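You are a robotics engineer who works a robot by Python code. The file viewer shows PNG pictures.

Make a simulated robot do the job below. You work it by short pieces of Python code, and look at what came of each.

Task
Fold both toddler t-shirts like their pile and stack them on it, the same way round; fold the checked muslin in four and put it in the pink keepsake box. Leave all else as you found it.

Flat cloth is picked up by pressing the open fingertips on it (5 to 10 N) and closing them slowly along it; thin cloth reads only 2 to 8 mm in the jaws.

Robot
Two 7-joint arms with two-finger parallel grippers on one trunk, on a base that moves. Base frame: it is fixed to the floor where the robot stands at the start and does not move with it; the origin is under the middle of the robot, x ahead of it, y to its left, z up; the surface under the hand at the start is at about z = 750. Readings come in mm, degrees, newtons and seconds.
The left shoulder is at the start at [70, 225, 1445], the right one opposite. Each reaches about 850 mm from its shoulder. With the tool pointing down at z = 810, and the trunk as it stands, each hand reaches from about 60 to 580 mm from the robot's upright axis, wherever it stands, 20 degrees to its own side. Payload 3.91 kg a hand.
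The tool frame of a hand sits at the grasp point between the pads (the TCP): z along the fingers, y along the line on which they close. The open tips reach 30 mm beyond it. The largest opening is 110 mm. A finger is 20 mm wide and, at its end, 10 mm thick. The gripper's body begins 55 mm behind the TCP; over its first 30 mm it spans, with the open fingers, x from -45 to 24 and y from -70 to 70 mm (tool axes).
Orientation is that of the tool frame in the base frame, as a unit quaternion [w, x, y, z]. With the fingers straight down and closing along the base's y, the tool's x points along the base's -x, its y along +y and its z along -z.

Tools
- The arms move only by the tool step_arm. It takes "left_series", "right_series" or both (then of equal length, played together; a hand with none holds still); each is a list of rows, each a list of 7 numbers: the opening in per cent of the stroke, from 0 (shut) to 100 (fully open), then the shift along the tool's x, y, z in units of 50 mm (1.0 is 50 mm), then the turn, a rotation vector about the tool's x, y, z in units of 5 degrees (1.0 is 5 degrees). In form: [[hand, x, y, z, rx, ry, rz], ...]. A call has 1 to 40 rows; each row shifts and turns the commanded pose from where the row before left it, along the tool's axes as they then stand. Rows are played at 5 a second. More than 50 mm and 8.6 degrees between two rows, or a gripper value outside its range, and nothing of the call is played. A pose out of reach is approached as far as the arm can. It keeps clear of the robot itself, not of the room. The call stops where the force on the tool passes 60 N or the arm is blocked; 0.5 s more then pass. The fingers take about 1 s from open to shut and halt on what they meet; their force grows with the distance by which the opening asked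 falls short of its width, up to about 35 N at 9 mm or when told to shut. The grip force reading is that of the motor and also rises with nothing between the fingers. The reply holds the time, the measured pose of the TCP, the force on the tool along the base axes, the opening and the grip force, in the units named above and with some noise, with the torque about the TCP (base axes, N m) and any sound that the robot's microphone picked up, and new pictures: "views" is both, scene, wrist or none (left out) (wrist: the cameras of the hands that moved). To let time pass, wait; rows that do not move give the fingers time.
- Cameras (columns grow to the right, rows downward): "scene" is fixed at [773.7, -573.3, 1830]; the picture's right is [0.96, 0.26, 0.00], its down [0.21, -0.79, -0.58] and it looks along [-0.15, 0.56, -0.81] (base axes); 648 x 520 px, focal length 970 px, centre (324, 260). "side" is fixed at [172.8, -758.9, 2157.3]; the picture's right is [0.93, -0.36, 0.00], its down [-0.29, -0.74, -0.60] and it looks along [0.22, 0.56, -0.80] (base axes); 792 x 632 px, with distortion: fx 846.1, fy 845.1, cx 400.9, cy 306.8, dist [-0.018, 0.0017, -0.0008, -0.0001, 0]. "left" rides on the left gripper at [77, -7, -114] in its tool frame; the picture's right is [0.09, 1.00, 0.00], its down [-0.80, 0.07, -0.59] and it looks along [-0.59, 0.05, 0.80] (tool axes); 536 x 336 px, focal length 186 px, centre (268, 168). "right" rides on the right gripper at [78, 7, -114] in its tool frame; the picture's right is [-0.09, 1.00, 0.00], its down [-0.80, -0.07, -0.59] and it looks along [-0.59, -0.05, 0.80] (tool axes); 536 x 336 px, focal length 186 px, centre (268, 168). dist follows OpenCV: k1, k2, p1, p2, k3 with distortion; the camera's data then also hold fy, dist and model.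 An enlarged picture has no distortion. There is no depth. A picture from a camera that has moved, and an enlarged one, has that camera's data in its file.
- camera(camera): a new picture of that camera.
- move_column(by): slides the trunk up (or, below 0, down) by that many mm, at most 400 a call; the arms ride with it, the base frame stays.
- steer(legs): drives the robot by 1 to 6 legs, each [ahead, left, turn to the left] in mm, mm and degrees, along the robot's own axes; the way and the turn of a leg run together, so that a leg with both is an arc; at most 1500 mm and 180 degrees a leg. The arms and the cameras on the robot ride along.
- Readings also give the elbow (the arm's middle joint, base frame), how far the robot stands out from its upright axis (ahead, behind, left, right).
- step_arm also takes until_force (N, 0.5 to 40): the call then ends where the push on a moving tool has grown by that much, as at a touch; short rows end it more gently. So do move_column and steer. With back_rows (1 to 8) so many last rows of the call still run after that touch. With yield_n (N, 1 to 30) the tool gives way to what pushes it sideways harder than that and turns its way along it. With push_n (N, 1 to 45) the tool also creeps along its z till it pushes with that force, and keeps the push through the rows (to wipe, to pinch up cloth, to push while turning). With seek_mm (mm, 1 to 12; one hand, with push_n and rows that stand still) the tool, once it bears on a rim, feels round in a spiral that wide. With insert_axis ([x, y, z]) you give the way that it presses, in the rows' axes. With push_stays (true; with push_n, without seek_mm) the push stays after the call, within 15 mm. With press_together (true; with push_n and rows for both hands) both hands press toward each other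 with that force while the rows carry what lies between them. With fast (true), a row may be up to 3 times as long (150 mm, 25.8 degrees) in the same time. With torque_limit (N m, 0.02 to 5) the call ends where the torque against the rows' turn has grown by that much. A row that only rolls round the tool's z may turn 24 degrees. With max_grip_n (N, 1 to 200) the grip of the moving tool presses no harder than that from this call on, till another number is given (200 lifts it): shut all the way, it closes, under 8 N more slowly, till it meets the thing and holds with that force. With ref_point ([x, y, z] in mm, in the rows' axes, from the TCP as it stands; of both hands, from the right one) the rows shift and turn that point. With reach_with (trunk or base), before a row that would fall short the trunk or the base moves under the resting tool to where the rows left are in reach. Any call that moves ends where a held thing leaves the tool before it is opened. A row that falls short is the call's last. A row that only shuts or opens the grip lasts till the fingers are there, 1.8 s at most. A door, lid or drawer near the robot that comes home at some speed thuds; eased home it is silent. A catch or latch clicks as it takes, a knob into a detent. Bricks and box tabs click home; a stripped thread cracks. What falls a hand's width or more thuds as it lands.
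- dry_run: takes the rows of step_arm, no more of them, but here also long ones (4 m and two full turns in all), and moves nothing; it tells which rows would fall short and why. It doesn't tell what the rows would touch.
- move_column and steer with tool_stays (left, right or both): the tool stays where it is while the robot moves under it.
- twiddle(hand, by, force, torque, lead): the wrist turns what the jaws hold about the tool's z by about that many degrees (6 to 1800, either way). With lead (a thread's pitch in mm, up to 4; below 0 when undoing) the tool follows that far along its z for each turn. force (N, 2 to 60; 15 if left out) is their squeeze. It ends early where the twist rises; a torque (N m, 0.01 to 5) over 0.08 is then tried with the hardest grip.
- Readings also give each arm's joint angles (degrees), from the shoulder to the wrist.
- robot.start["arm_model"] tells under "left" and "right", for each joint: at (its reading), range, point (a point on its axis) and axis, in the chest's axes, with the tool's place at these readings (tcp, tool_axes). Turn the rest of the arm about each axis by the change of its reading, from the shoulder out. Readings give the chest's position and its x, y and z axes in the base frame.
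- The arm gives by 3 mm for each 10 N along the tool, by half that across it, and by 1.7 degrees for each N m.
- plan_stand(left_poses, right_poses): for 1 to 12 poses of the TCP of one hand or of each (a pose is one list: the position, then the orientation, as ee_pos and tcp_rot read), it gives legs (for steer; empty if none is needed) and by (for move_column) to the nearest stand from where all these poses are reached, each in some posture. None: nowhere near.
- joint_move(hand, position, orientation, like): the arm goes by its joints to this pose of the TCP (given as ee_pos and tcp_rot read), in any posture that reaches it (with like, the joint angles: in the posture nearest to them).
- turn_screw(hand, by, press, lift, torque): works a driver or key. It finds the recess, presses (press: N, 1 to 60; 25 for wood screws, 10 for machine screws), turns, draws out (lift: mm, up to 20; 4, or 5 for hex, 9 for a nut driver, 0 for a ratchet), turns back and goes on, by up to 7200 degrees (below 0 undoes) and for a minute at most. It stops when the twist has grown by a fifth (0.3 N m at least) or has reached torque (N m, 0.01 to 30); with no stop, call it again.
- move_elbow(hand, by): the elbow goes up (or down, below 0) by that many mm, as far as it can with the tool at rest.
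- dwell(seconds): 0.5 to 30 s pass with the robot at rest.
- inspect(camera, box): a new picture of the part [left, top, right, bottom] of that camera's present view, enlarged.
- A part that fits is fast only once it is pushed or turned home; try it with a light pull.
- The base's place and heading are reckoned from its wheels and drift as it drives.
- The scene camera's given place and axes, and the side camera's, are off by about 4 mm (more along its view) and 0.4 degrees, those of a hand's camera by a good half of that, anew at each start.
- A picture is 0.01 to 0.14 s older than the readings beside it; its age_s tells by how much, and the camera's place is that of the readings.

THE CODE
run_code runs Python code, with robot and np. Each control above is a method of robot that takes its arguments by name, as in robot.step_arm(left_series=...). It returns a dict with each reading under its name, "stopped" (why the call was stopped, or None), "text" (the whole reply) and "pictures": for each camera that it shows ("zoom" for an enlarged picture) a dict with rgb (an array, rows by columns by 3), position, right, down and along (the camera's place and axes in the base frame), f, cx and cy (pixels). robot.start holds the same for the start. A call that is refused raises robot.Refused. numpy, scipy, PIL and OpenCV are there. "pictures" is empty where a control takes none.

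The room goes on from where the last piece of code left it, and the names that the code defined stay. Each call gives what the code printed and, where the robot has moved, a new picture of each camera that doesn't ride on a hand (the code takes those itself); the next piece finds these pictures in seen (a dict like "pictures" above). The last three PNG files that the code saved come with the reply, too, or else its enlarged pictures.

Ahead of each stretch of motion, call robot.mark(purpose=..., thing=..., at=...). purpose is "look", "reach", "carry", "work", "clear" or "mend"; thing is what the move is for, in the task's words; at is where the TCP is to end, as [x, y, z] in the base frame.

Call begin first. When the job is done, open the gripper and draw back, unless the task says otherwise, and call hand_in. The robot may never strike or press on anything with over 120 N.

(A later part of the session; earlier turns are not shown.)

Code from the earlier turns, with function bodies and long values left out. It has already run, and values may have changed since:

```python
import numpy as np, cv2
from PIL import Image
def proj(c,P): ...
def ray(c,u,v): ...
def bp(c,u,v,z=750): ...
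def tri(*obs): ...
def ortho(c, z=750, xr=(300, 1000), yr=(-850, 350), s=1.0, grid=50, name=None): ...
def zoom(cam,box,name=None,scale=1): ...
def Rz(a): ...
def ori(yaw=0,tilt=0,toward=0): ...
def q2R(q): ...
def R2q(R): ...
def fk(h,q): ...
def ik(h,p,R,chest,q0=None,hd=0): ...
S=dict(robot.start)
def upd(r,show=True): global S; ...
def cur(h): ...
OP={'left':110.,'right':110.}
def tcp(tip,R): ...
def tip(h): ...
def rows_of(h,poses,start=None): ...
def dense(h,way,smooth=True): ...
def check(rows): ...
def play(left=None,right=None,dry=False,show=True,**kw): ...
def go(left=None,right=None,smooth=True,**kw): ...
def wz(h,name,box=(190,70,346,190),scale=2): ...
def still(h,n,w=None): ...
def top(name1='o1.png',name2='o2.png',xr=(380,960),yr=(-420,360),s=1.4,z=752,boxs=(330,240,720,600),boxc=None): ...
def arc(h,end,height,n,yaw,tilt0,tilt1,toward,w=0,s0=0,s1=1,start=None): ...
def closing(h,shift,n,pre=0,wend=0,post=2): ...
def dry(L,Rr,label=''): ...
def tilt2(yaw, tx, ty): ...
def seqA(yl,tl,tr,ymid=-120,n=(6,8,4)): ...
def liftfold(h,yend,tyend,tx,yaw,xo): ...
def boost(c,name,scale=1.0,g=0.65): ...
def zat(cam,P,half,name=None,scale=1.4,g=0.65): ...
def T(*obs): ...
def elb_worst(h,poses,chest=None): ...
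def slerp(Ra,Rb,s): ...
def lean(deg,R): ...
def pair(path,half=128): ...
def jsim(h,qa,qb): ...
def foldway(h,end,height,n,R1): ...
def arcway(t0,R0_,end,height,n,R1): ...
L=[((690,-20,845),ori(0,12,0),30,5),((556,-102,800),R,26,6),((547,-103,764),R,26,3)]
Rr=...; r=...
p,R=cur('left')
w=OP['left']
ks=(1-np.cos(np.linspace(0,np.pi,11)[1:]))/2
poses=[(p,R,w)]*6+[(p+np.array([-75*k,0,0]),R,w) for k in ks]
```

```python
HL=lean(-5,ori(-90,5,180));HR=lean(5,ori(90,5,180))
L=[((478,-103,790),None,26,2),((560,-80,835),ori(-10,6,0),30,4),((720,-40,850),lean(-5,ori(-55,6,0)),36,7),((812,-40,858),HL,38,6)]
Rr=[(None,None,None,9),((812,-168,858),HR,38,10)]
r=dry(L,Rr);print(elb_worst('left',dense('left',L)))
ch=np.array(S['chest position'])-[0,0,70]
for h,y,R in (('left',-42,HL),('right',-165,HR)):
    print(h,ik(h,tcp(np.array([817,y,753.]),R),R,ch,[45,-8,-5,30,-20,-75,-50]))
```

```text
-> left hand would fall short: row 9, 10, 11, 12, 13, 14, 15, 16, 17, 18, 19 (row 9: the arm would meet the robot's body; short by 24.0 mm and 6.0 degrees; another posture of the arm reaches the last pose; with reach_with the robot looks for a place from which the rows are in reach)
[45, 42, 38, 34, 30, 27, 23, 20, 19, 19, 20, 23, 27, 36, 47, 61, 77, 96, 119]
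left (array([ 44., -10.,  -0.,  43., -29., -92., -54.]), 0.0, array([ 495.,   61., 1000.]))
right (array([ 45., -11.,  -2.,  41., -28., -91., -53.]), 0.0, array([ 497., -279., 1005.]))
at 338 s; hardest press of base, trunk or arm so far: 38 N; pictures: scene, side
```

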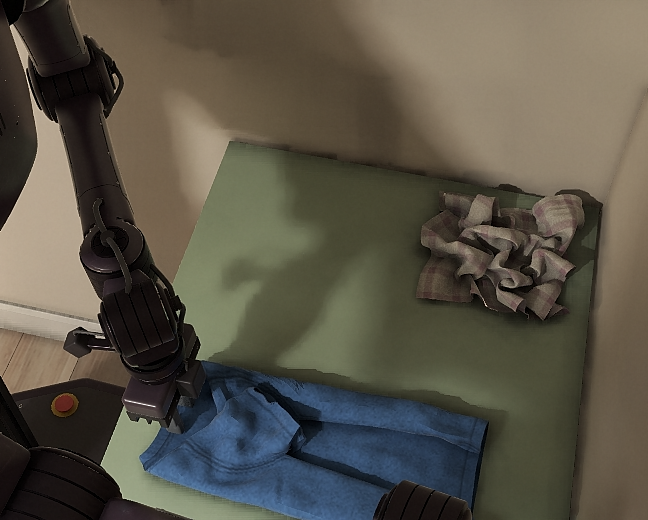

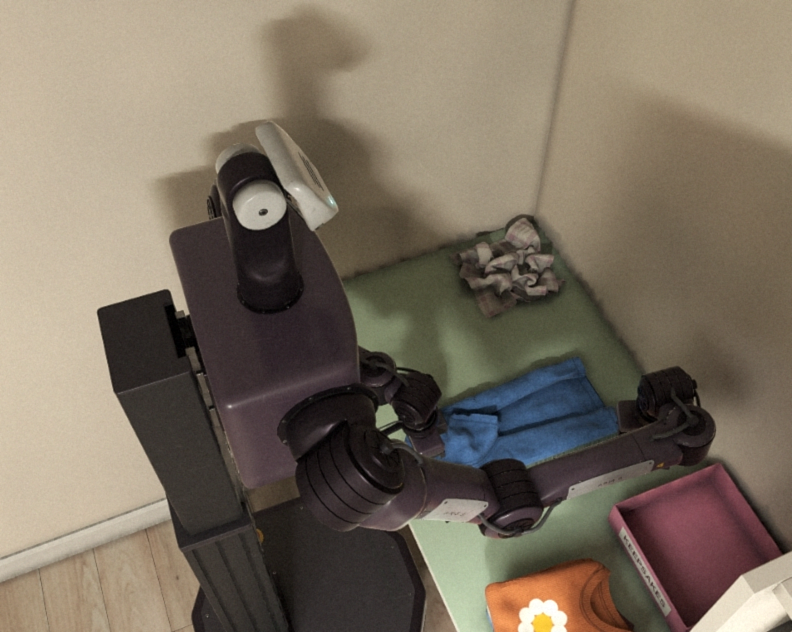

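```python
cands={
'a':[((478,-103,790),None,26,2),((560,-95,825),ori(0,10,0),30,3),((730,-65,835),ori(-10,14,0),34,5),((812,-40,850),HL,38,11)],
'b':[((478,-103,790),None,26,2),((560,-95,825),ori(0,10,0),30,3),((770,-70,835),ori(-20,12,0),34,6),((812,-40,845),HL,38,10)],
'c':[((478,-103,790),None,26,2),((560,-95,825),ori(0,12,0),30,3),((740,-50,830),ori(-30,20,0),34,6),((812,-40,845),HL,38,10)],
}
for k,L in cands.items():
    n=sum(x[3] for x in L)
    Rr=[(None,None,None,n-9),((812,-168,L[-1][0][2]),HR,38,9)]
    r=dry(L,Rr,k)
```

```text
a -> left hand would fall short: row 15, 16, 17, 18, 19, 20, 21 (row 15: the arm would meet the robot's body; short by 9.0 mm and 7.0 degrees; another posture of the arm reaches the last pose; with reach_with the robot looks for a place from which the rows are in reach)
b -> every row is in reach
c -> every row is in reach
at 338 s; hardest press of base, trunk or arm so far: 38 N; pictures: scene, side
```

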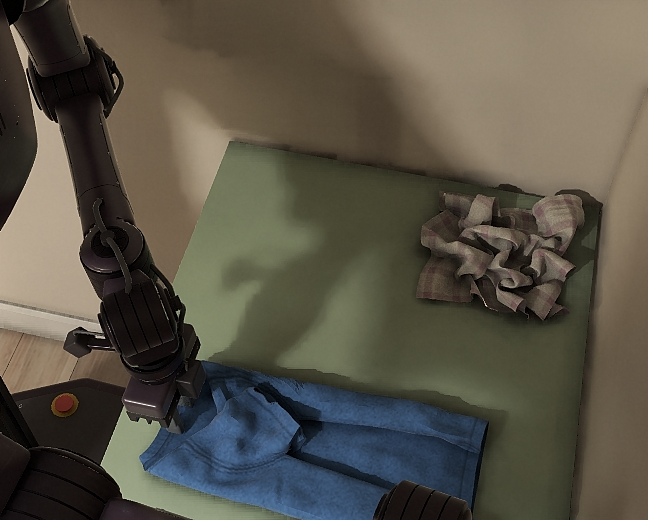

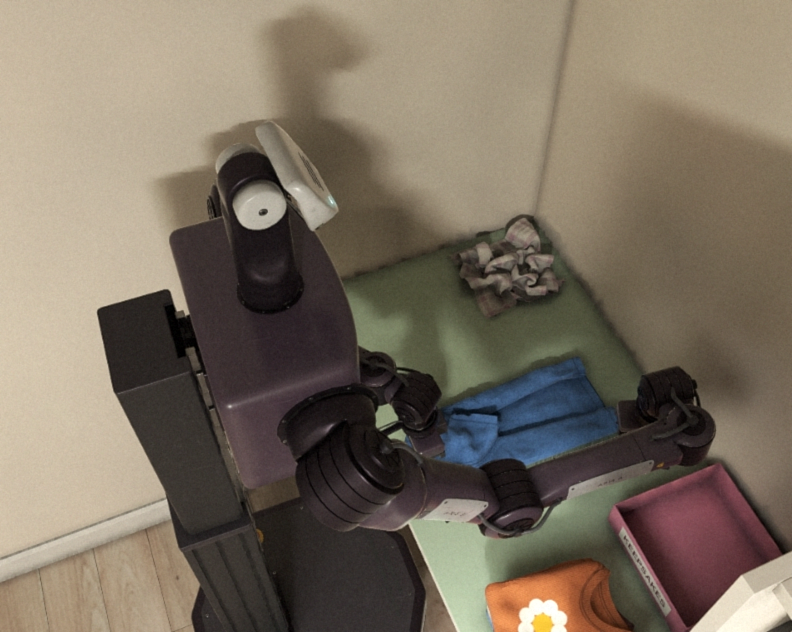

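```python
L=cands['c'];n=sum(x[3] for x in L)
L[-1]=((814,-40,858),HL,38,10)
Rr=[(None,None,None,n-9),((814,-168,858),HR,38,9)]
r=dry(L,Rr)
if 'every row' in r['text']:
    robot.mark(purpose="reach",thing="blue toddler t-shirt hem",at=[820,-104,783])
    go(L,Rr)
    if S['stopped'] is None:
        r=robot.move_column(by=-68);upd(r,True)
        print(tip('left'),tip('right'))
        zl=zat('left',(800,-50,760),90);zr=zat('right',(800,-160,760),90)
        A=ortho(zl,756,(720,880),(-120,40),3.5,grid=20);B=ortho(zr,756,(720,880),(-250,-90),3.5,grid=20)
        im=np.hstack([A,B]).astype(float);im=255*(im/255)**0.7
        Image.fromarray(im.astype(np.uint8)).save('a.png')
```

```text
-> every row is in reach
t 343.4 stopped: None
  left [815.6 -36.7 882.9] z [-0.09 -0.08 -0.99] x [-0.    1.   -0.08] F [0.8, 0.5, -0.9] w 36.5 g 0.0 elb [492.0, 55.0, 1070.0] q [44, -11, 5, 49, -43, -100, -42]
  right [ 817.2 -170.6  887.4] z [-0.09  0.09 -0.99] x [ 0.   -1.   -0.09] F [0.7, -1.0, 0.4] w 37.7 g 0.0 elb [527.0, -293.0, 1113.0] q [54, -9, 2, 31, -68, -91, -17]
  base [205.8, -113.0, 0.0] chest [211.0, -111.5, 1269.4]
   ["left joints allow a turn about the tool's z of: [170.0, -30.0]", "right joints allow a turn about the tool's z of: [10.0, -170.0]", 'hardest press of base, trunk or arm so far: 38 N', 'stops so far: 1']
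t 344.8 stopped: None
  left [814.9 -36.3 815.1] z [-0.09 -0.09 -0.99] x [-0.    1.   -0.09] F [0.6, 1.0, -0.5] w 36.5 g 0.0 elb [494.0, 57.0, 1005.0] q [44, -11, 6, 48, -46, -99, -40]
  right [ 816.  -170.3  820.1] z [-0.09  0.09 -0.99] x [ 0.   -1.   -0.09] F [1.4, 0.0, 0.8] w 37.7 g 0.1 elb [526.0, -292.0, 1044.0] q [54, -9, 2, 32, -68, -92, -17]
  base [205.8, -113.0, 0.0] chest [210.3, -111.5, 1201.7]
[812.15 -38.88 785.34] [ 813.28 -167.6   790.35]
at 345 s; hardest press of base, trunk or arm so far: 38 N; pictures: scene, side, a.png
```

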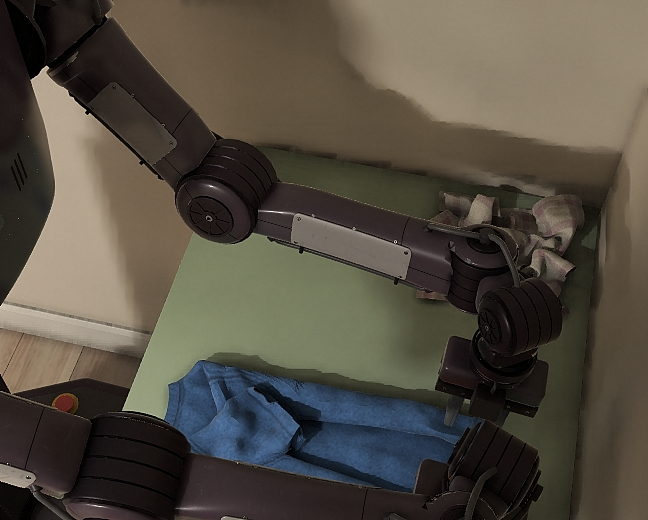

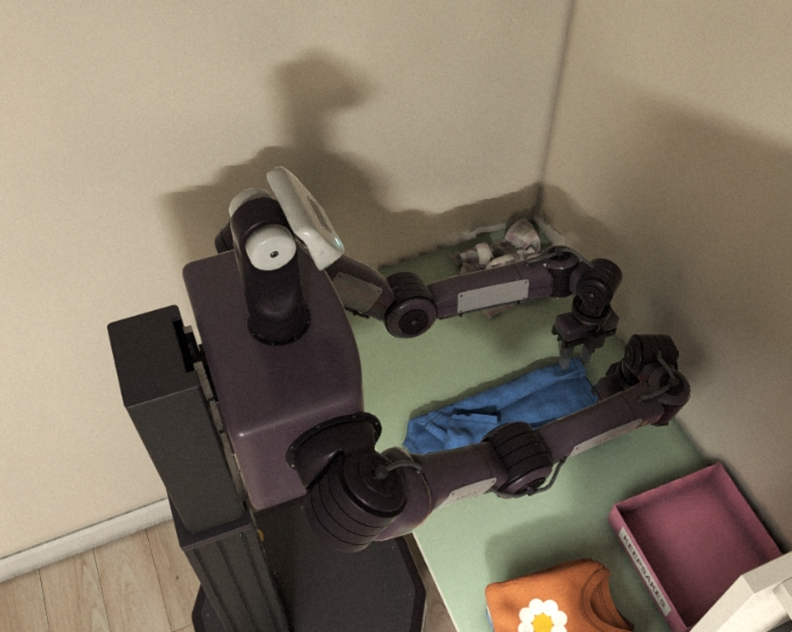

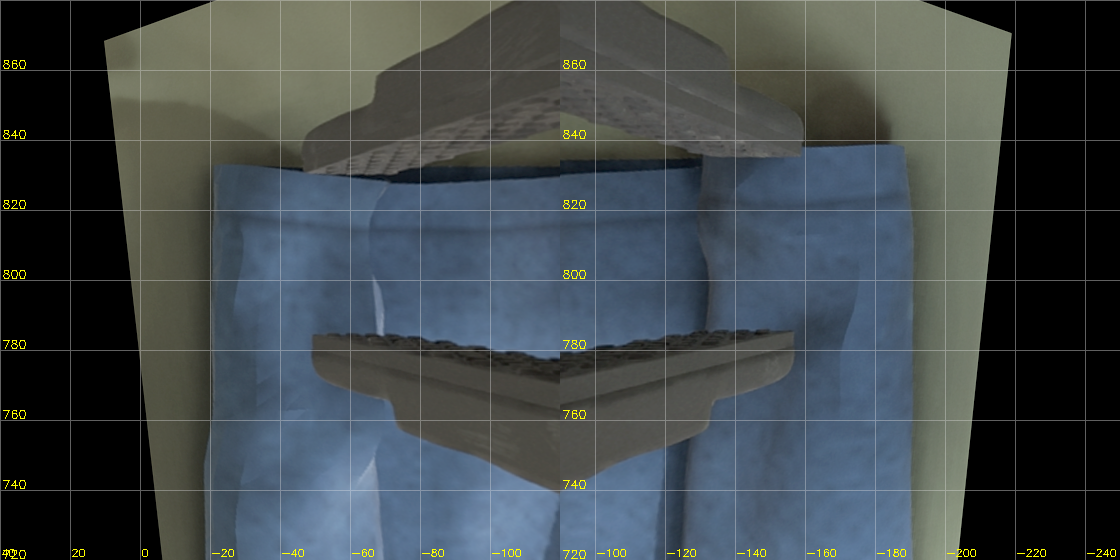

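```python
L=[((819.5,-40,778),HL,38,2),((819.5,-40,761),HL,38,3)]
Rr=[((824,-167,780),HR,38,2),((824,-167,761),HR,38,3)]
ch=np.array(S['chest position'])
print(ik('right',tcp(np.array([824,-167,752.]),HR),HR,ch,S['right_joint angles']))
r=dry(L+[((819.5,-40,750),HL,38,1)],Rr+[((824,-167,750),HR,38,1)])
if 'every row' in r['text']:
    go(L,Rr)
    wz('left','a.png',box=(170,50,366,200),scale=1.2);wz('right','b.png',box=(170,50,366,200),scale=1.2)
```

```text
(array([ 56.,  -7.,  -7.,  23., -51., -80., -30.]), 0.0, array([ 535., -297., 1052.]))
 -> every row is in reach
t 346.7 stopped: None
  left [822.7 -37.7 790.5] z [-0.08 -0.09 -0.99] x [-0.    1.   -0.09] F [0.5, 1.5, 1.9] w 36.5 g 0.0 elb [502.0, 67.0, 1011.0] q [46, -9, 1, 41, -43, -92, -41]
  right [ 827.4 -170.   789.8] z [-0.08  0.08 -0.99] x [ 0.   -1.   -0.09] F [1.8, -0.5, 1.8] w 37.7 g 0.0 elb [531.0, -298.0, 1051.0] q [56, -7, -6, 26, -55, -82, -26]
  base [205.8, -113.0, 0.0] chest [210.6, -111.5, 1201.7]
   ["left joints allow a turn about the tool's z of: [160.0, -190.0]", "right joints allow a turn about the tool's z of: [200.0, -150.0]", 'hardest press of base, trunk or arm so far: 38 N', 'stops so far: 1']
at 347 s; hardest press of base, trunk or arm so far: 38 N; pictures: scene, side, a.png, b.png
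```

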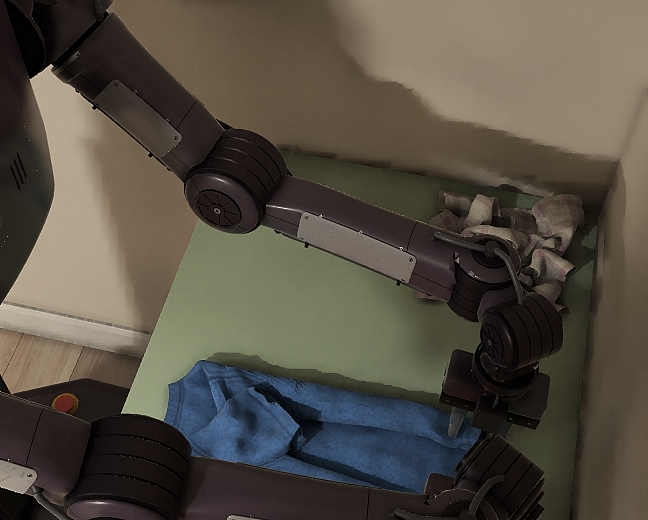

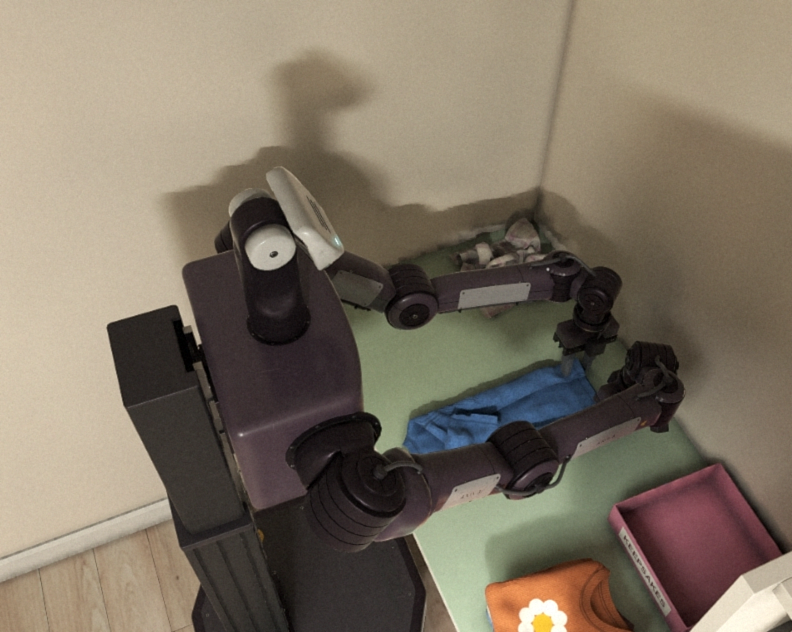

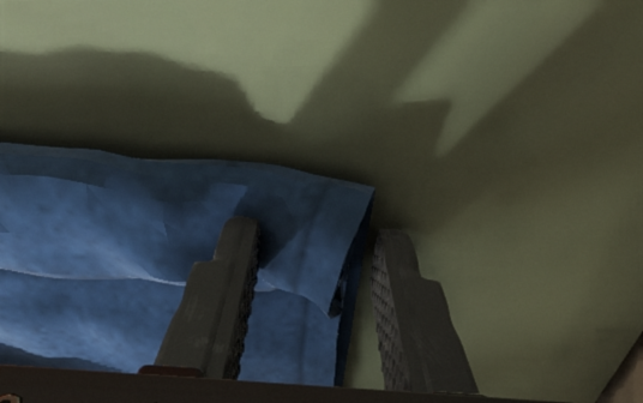

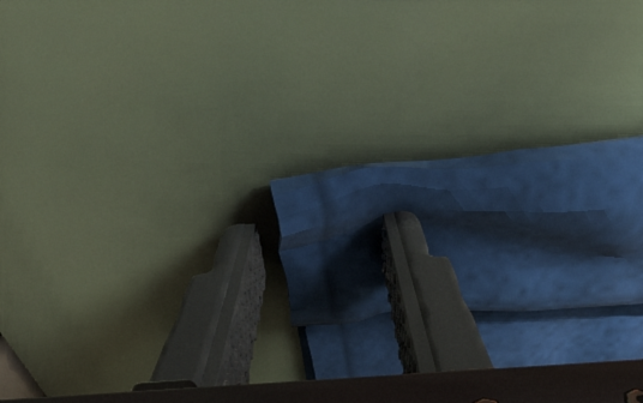

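```python
robot.mark(purpose="work",thing="blue toddler t-shirt hem",at=[484,-104,812])
play(closing('left',(-14,0,0),8,pre=5,post=3),closing('right',(-15,0,0),8,pre=5,post=3),push_n=7)
tl,tr=tip('left'),tip('right');print(tl,tr)
def hp(path,dx=0):
    L=[];Rr=[]
    for (x,z),tl_,n,w,dy in path:
        L.append(((x-2+dx,tl[1]+dy,z),lean(-6,ori(-90,tl_,0)),w,n));Rr.append(((x+2+dx,tr[1]+dy,z),lean(6,ori(90,tl_,0)),w,n))
    return L,Rr
p1=[((802,780),-2,3,0,0),((785,820),3,3,0,0),((750,858),8,3,0,0),((700,880),13,3,0,0)]
p2=[((540,862),20,3,0,-1),((505,828),26,3,0,-2),((484,788),30,4,0,-3),((450,795),30,4,24,-3)]
L1,R1=hp(p1);L2,R2=hp(p2,120)
dry(L1+L2,R1+R2);print(elb_worst('left',dense('left',L1+L2)))
wz('left','a.png',box=(170,50,366,200),scale=1.0);wz('right','b.png',box=(170,50,366,200),scale=1.0)
```

```text
t 350.1 stopped: None
  left [808.4 -39.3 783.8] z [-0.09 -0.08 -0.99] x [ 0.01  1.   -0.09] F [3.7, 1.6, 7.6] w 6.7 g 7.8 elb [490.0, 65.0, 998.0] q [43, -9, 1, 45, -45, -93, -40]
  right [ 811.5 -169.3  783.8] z [-0.08  0.08 -0.99] x [-0.   -1.   -0.08] F [3.1, -1.1, 7.0] w 6.1 g 6.7 elb [520.0, -298.0, 1034.0] q [52, -7, -6, 31, -60, -84, -21]
  base [205.9, -113.0, 0.0] chest [209.1, -111.8, 1201.8]
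   ["left joints allow a turn about the tool's z of: [170.0, -180.0]", "right joints allow a turn about the tool's z of: [190.0, -160.0]", 'hardest press of base, trunk or arm so far: 38 N', 'stops so far: 1']
[805.85 -41.83 754.02] [ 809.04 -166.76  754.01]
 -> every row is in reach
[117, 106, 96, 83, 70, 58, 45, 33, 22, 11, 1, -7, -14, -19, -23, -26, -28, -29, -29, -28, -28, -28, -29, -31, -32, -33]
at 350 s; hardest press of base, trunk or arm so far: 38 N; pictures: scene, side, a.png, b.png
```

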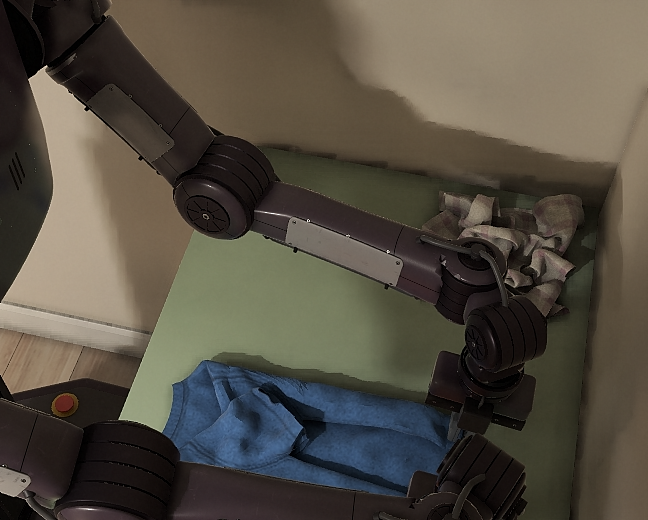

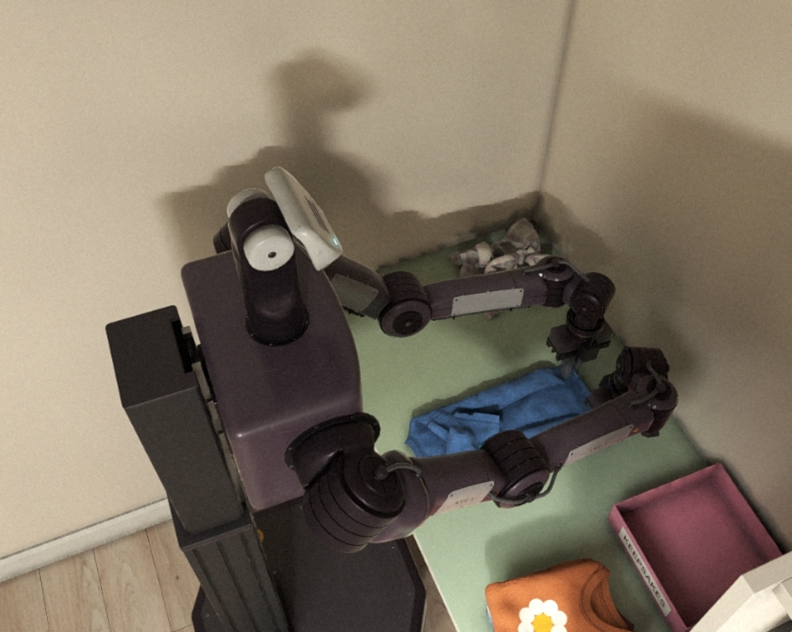

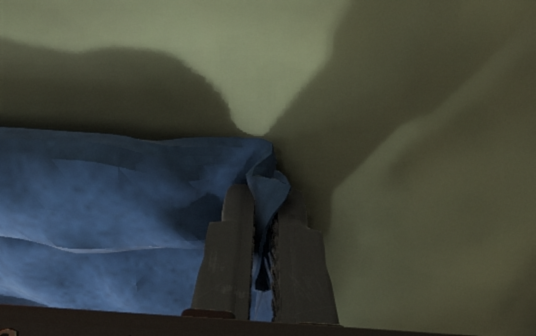

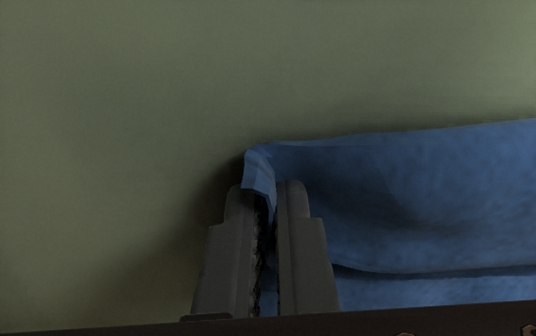

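```python
L1,R1=hp([((805,760),-4,2,0,0)]+p1)
r=dry(L1,R1)
if 'every row' in r['text']:
    go(L1,R1)
    print(tip('left'),tip('right'))
    a,b=top(xr=(380,960),yr=(-420,360),s=1.2)
    wz('left','a.png',box=(60,0,476,260),scale=1.2)
```

```text
-> every row is in reach
t 356.3 stopped: None
  left [690.5 -38.2 905.8] z [ 0.22 -0.11 -0.97] x [-0.    0.99 -0.11] F [1.1, 0.2, -0.6] w 5.8 g 5.2 elb [351.0, 91.0, 913.0] q [11, -3, -21, 111, 7, -109, -74]
  right [ 694.4 -169.7  906.5] z [ 0.22  0.1  -0.97] x [ 0.   -0.99 -0.11] F [-0.4, -0.7, 0.8] w 5.5 g 5.4 elb [545.0, -466.0, 1205.0] q [91, 29, -98, 103, -73, -11, 73]
  base [205.8, -113.0, 0.0] chest [209.1, -112.0, 1203.2]
   ["left joints allow a turn about the tool's z of: [50.0, -30.0]", "right joints allow a turn about the tool's z of: [100.0, -260.0]", 'hardest press of base, trunk or arm so far: 38 N', 'stops so far: 1']
[697.14 -41.39 876.72] [ 701.03 -166.58  877.41]
at 356 s; hardest press of base, trunk or arm so far: 38 N; pictures: scene, side, o1.png, o2.png, a.png
```

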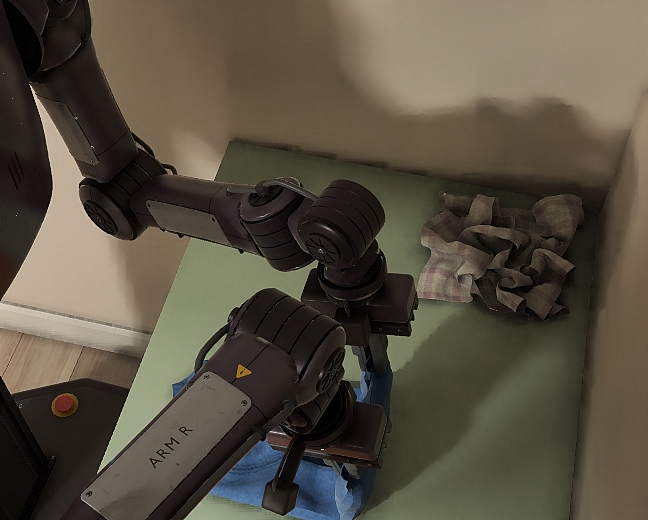

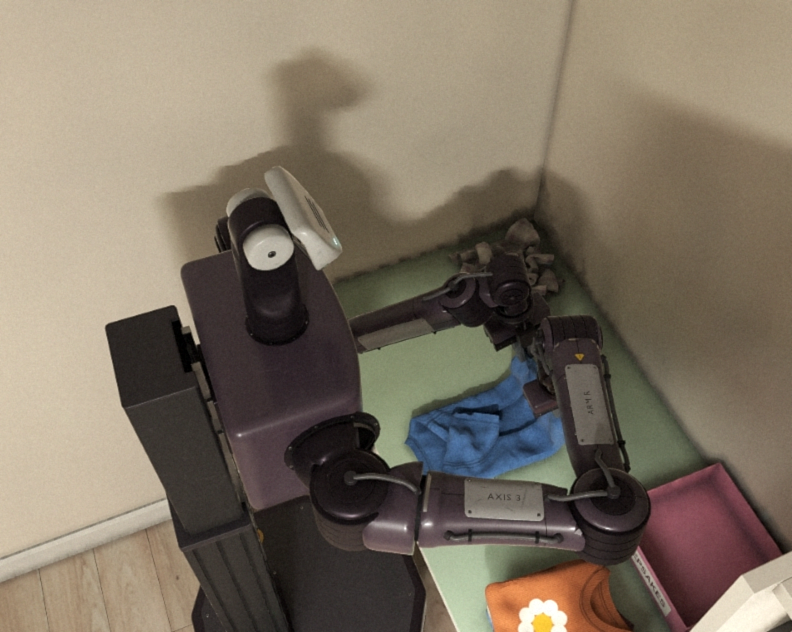

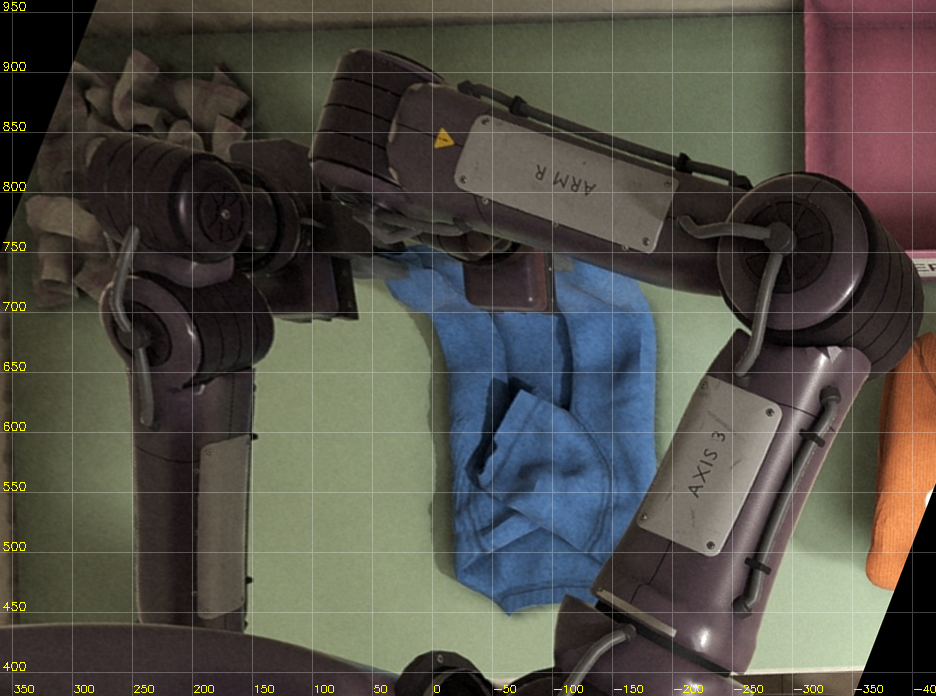

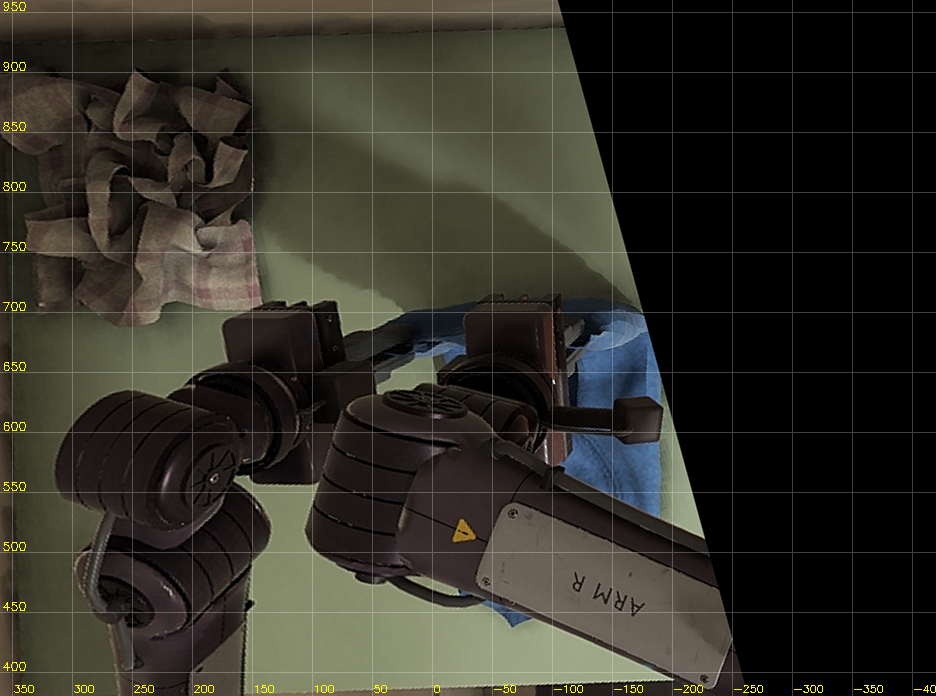

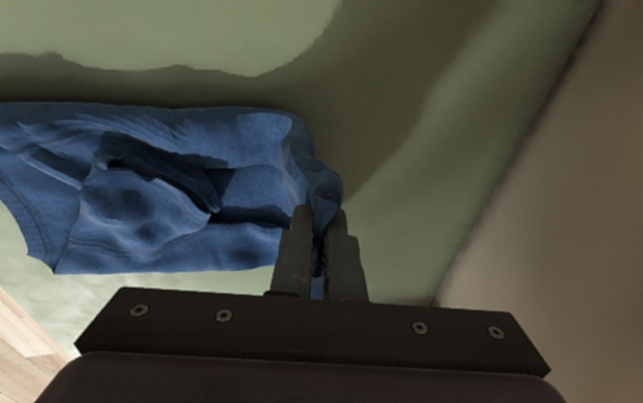

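```python
r=robot.steer(legs=[[-120,0,0]]);upd(r,True)
if S['stopped'] is None:
    r=robot.move_column(by=140,tool_stays='both');upd(r,True)
print(tip('left'),tip('right'))
a,b=top(xr=(380,960),yr=(-420,360),s=1.2)
wz('left','a.png',box=(60,0,476,260),scale=1.2)
```

```text
t 358.1 stopped: None
  left [569.9 -37.6 905.8] z [ 0.22 -0.11 -0.97] x [-0.    0.99 -0.11] F [0.3, 1.2, 0.5] w 5.8 g 5.2 elb [230.0, 92.0, 913.0] q [11, -3, -21, 111, 7, -109, -74]
  right [ 573.9 -169.1  906.7] z [ 0.22  0.1  -0.97] x [ 0.   -0.99 -0.11] F [-0.2, -1.2, 1.4] w 5.5 g 5.3 elb [425.0, -465.0, 1206.0] q [91, 29, -98, 102, -73, -11, 73]
  base [81.3, -111.3, -0.1] chest [88.3, -111.4, 1203.2]
t 361.0 stopped: None
  left [569.3 -37.4 905.1] z [ 0.22 -0.11 -0.97] x [-0.    0.99 -0.11] F [0.9, 0.6, 0.6] w 5.8 g 5.5 elb [183.0, 92.0, 1045.0] q [2, -3, -20, 98, 8, -86, -78]
  right [ 573.3 -169.   905.5] z [ 0.22  0.1  -0.97] x [ 0.   -0.99 -0.11] F [0.0, -0.6, 1.5] w 5.5 g 5.2 elb [425.0, -446.0, 1277.0] q [78, 25, -108, 90, -55, -20, 62]
  base [81.3, -111.3, -0.1] chest [88.7, -111.3, 1343.5]
[575.94 -40.59 876.02] [ 579.93 -165.87  876.41]
at 361 s; hardest press of base, trunk or arm so far: 38 N; pictures: scene, side, o1.png, o2.png, a.png
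```

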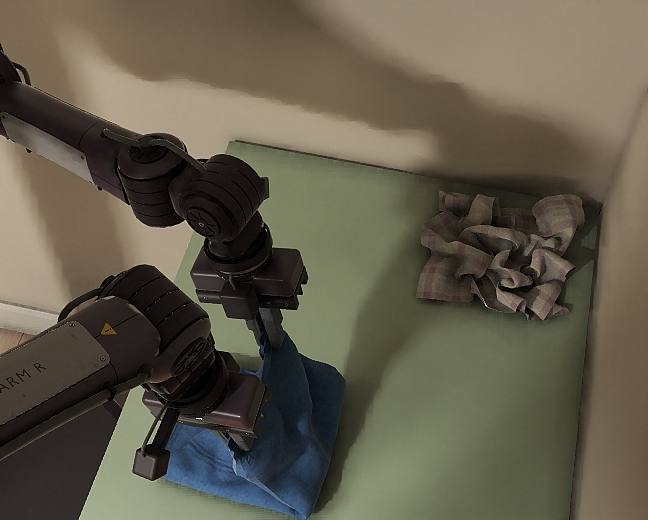

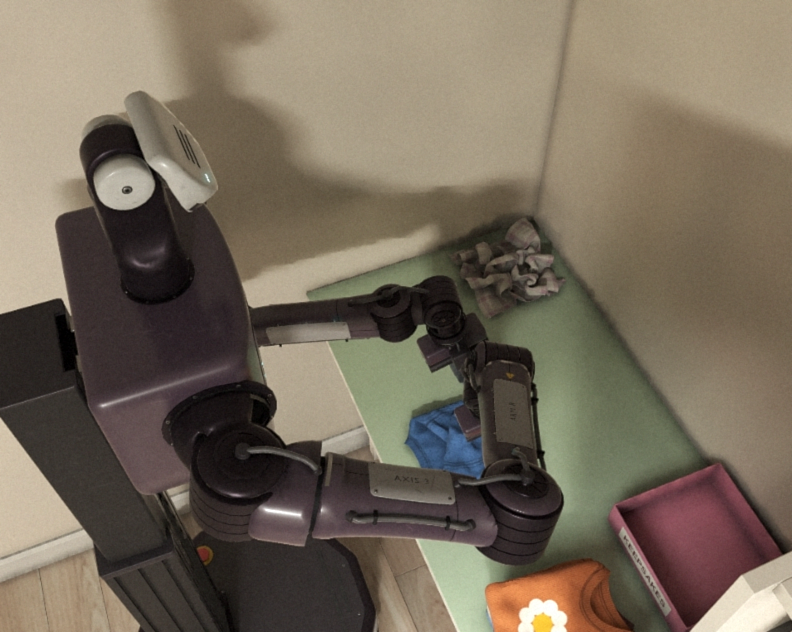

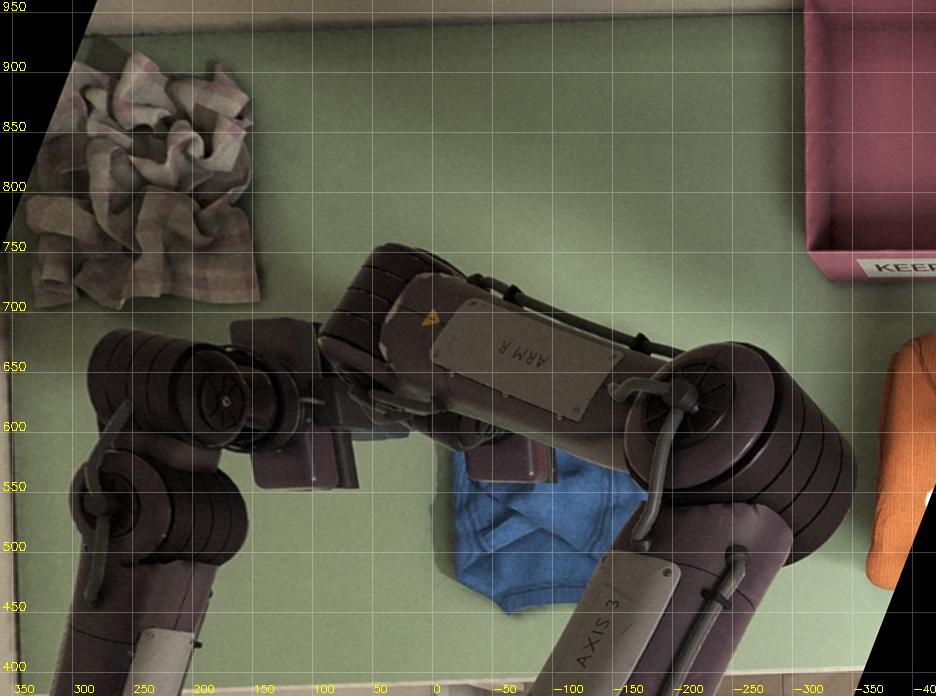

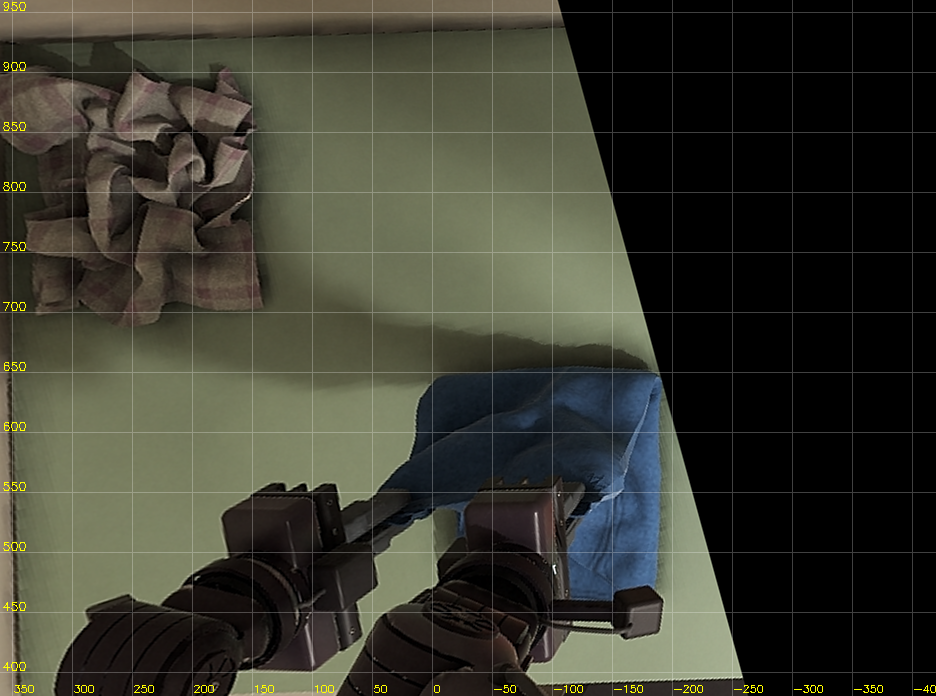

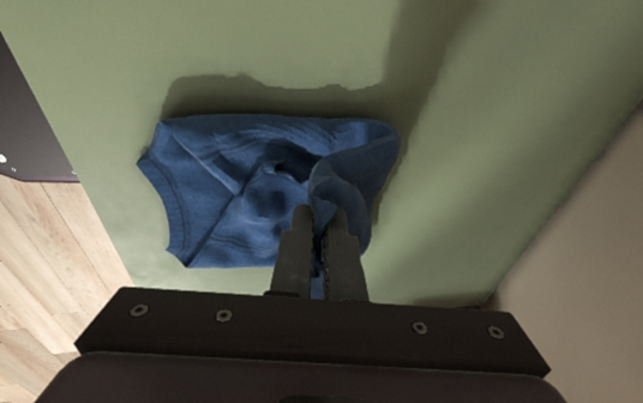

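```python
zl=zat('left',(520,-100,760),170);zr=zat('right',(520,-100,760),170)
A=ortho(zl,756,(400,680),(-230,20),2.4,grid=20);B=ortho(zr,756,(400,680),(-230,20),2.4,grid=20)
im=np.hstack([A,B]).astype(float);im=255*(im/255)**0.7
Image.fromarray(im.astype(np.uint8)).save('a.png')
tl,tr=tip('left'),tip('right')
p2=[((545,862),20,2,0,-1),((510,828),26,3,0,-2),((490,790),30,4,0,-3),((455,797),30,4,24,-3)]
L2,R2=hp(p2);dry(L2,R2);print(elb_worst('left',dense('left',L2)),elb_worst('right',dense('right',R2)))
```

```text
-> every row is in reach
[3, -2, -4, -5, -5, -4, -2, 0, 1, 0, -3, -5, -7] [117, 115, 116, 118, 120, 123, 127, 130, 133, 133, 133, 132, 131]
at 361 s; hardest press of base, trunk or arm so far: 38 N; pictures: scene, side, a.png
```

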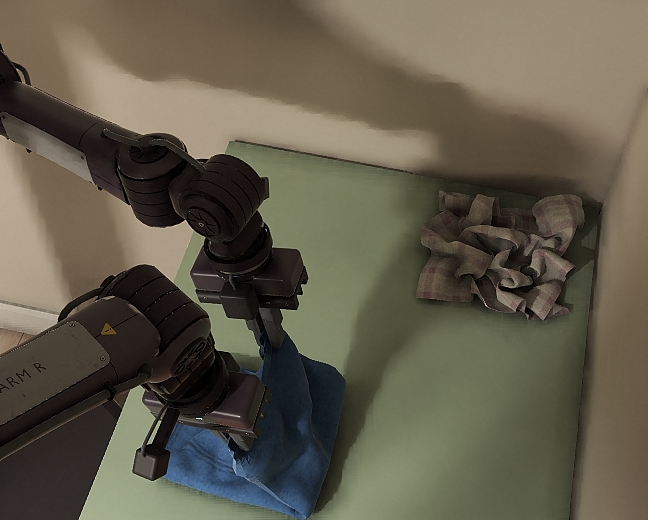

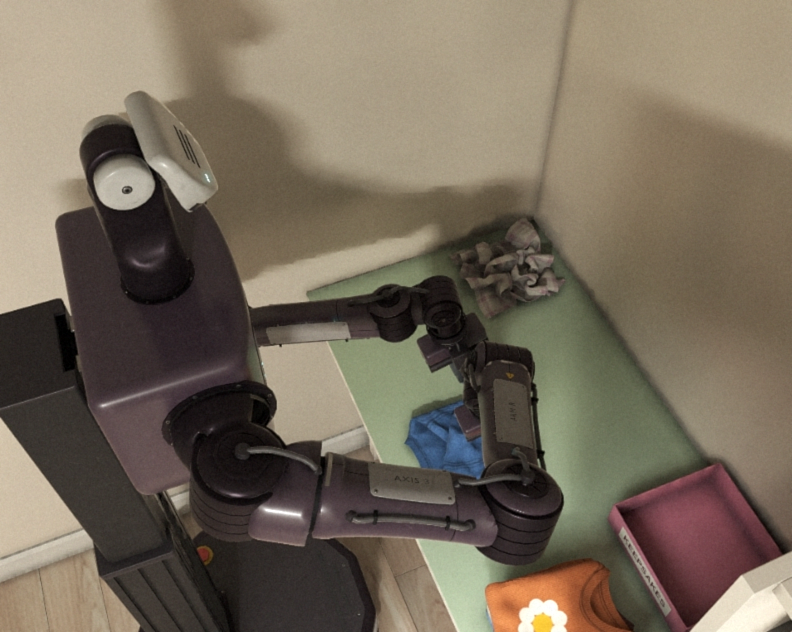

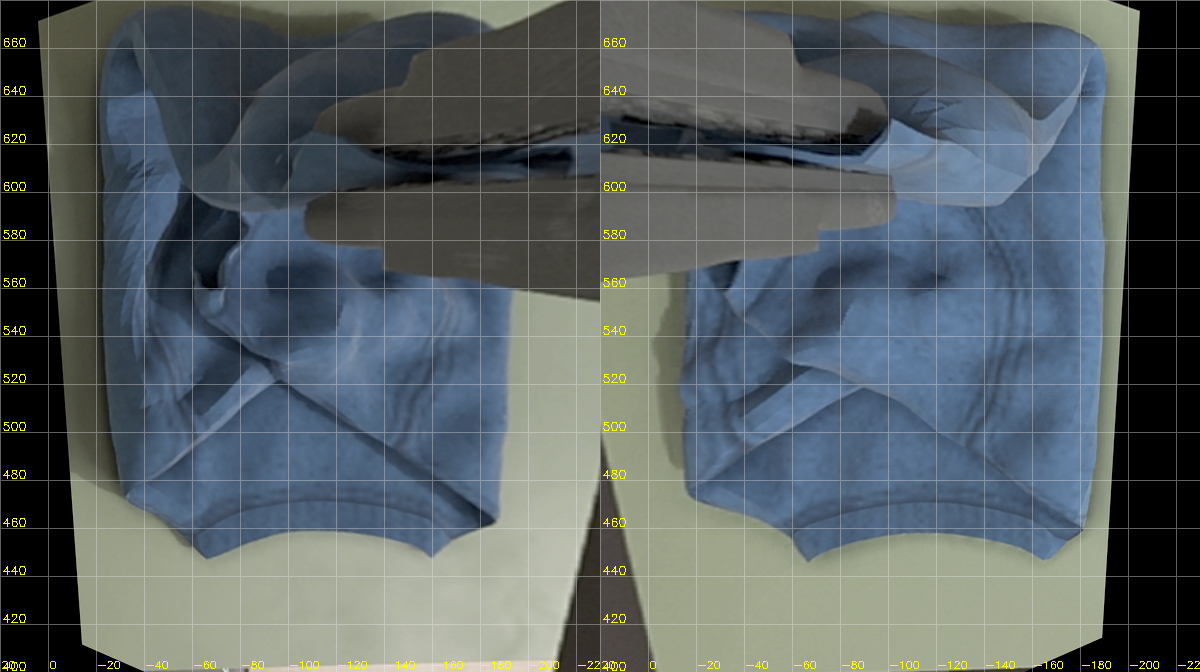

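```python
p2=[((548,860),20,2,0,-1),((514,826),26,3,0,-2),((494,785),32,4,0,-2)]
L2,R2=hp(p2)
L3,R3=hp([((460,792),32,4,24,-2)])
r=dry(L2+L3,R2+R3)
if 'every row' in r['text']:
    go(L2,R2)
    print(tip('left'),tip('right'))
    zl=zat('left',(540,-100,770),150);zr=zat('right',(540,-100,770),150)
    A=ortho(zl,765,(400,680),(-230,20),2.4,grid=20);B=ortho(zr,765,(400,680),(-230,20),2.4,grid=20)
    im=np.hstack([A,B]).astype(float);im=255*(im/255)**0.7
    Image.fromarray(im.astype(np.uint8)).save('a.png')
    zat('scene',(560,-100,770),160,'b.png',1.5)
```

```text
-> every row is in reach
t 364.1 stopped: None
  left [477.1 -40.  810.5] z [ 0.53 -0.09 -0.84] x [-0.    0.99 -0.11] F [0.9, 0.5, 0.8] w 5.8 g 5.0 elb [93.0, 179.0, 1056.0] q [-15, 15, -38, 100, 23, -48, -68]
  right [ 481.2 -170.7  811. ] z [ 0.53  0.08 -0.84] x [-0.01 -0.99 -0.1 ] F [-2.2, -1.4, 2.6] w 5.5 g 5.2 elb [406.0, -442.0, 1221.0] q [67, 24, -128, 99, -19, -55, 56]
  base [81.3, -111.3, -0.1] chest [87.3, -111.0, 1343.1]
   ["left joints allow a turn about the tool's z of: [250.0, -60.0]", "right joints allow a turn about the tool's z of: [260.0, -250.0]", 'hardest press of base, trunk or arm so far: 38 N', 'stops so far: 1']
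[493.02 -42.67 785.21] [ 497.09 -168.17  785.68]
at 364 s; hardest press of base, trunk or arm so far: 38 N; pictures: scene, side, a.png, b.png
```

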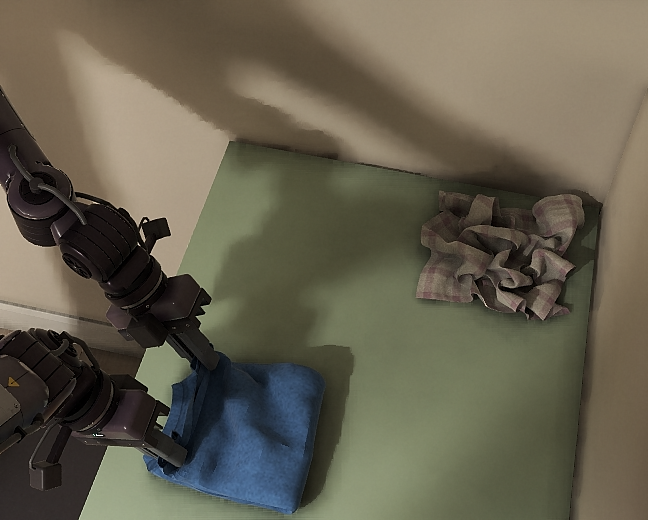

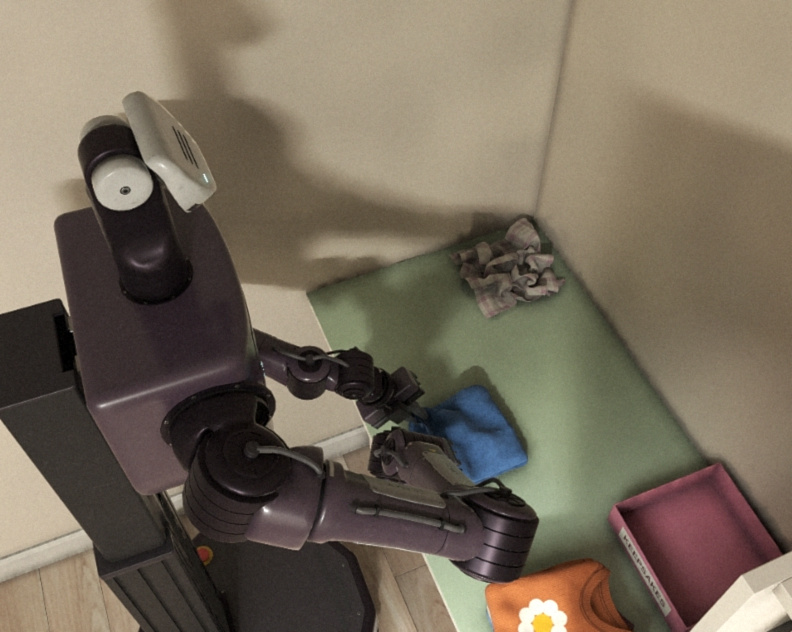

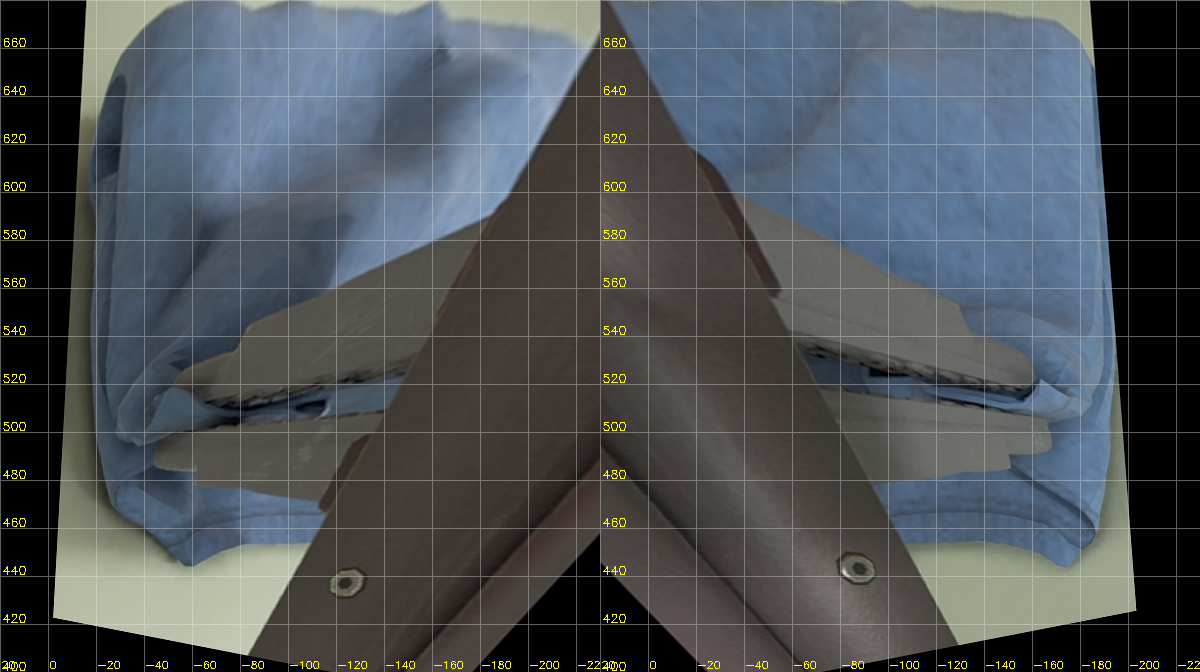

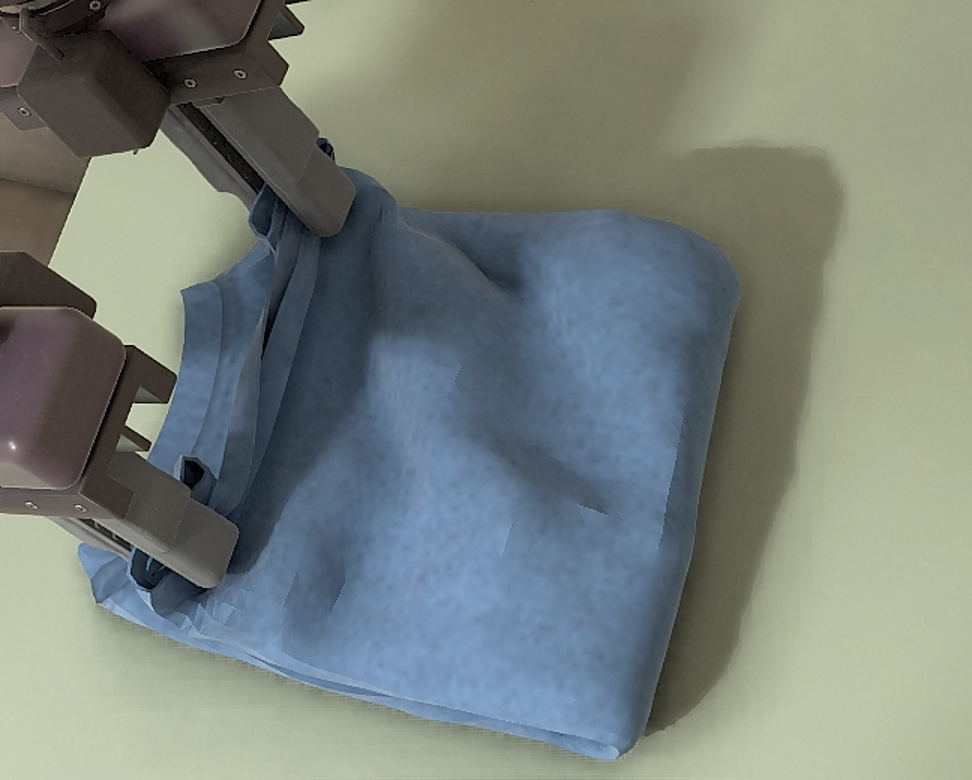

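```python
L3,R3=hp([((488,785),32,2,0,-2),((481,789),32,3,16,-2),((455,794),30,4,24,-2),((448,825),28,2,28,-2)])
L4=[((470,10,870),lean(-2,ori(-70,22,0)),32,4),((540,120,890),ori(-40,16,0),36,6)]
R4=[((480,-170,865),lean(5,ori(90,22,0)),34,4),((575,-135,880),lean(4,ori(90,8,0)),46,6)]
r=dry(L3+L4,R3+R4);print(elb_worst('left',dense('left',L3+L4)),elb_worst('right',dense('right',R3+R4)))
```

```text
-> every row is in reach
[4, 3, 2, 1, 0, -2, -4, -5, -8, -13, -20, -27, -35, -43, -51, -60, -67, -73, -79, -83, -87] [139, 139, 138, 138, 137, 136, 135, 134, 132, 127, 122, 118, 114, 110, 109, 111, 116, 122, 130, 139, 150]
at 364 s; hardest press of base, trunk or arm so far: 38 N; pictures: scene, side
```

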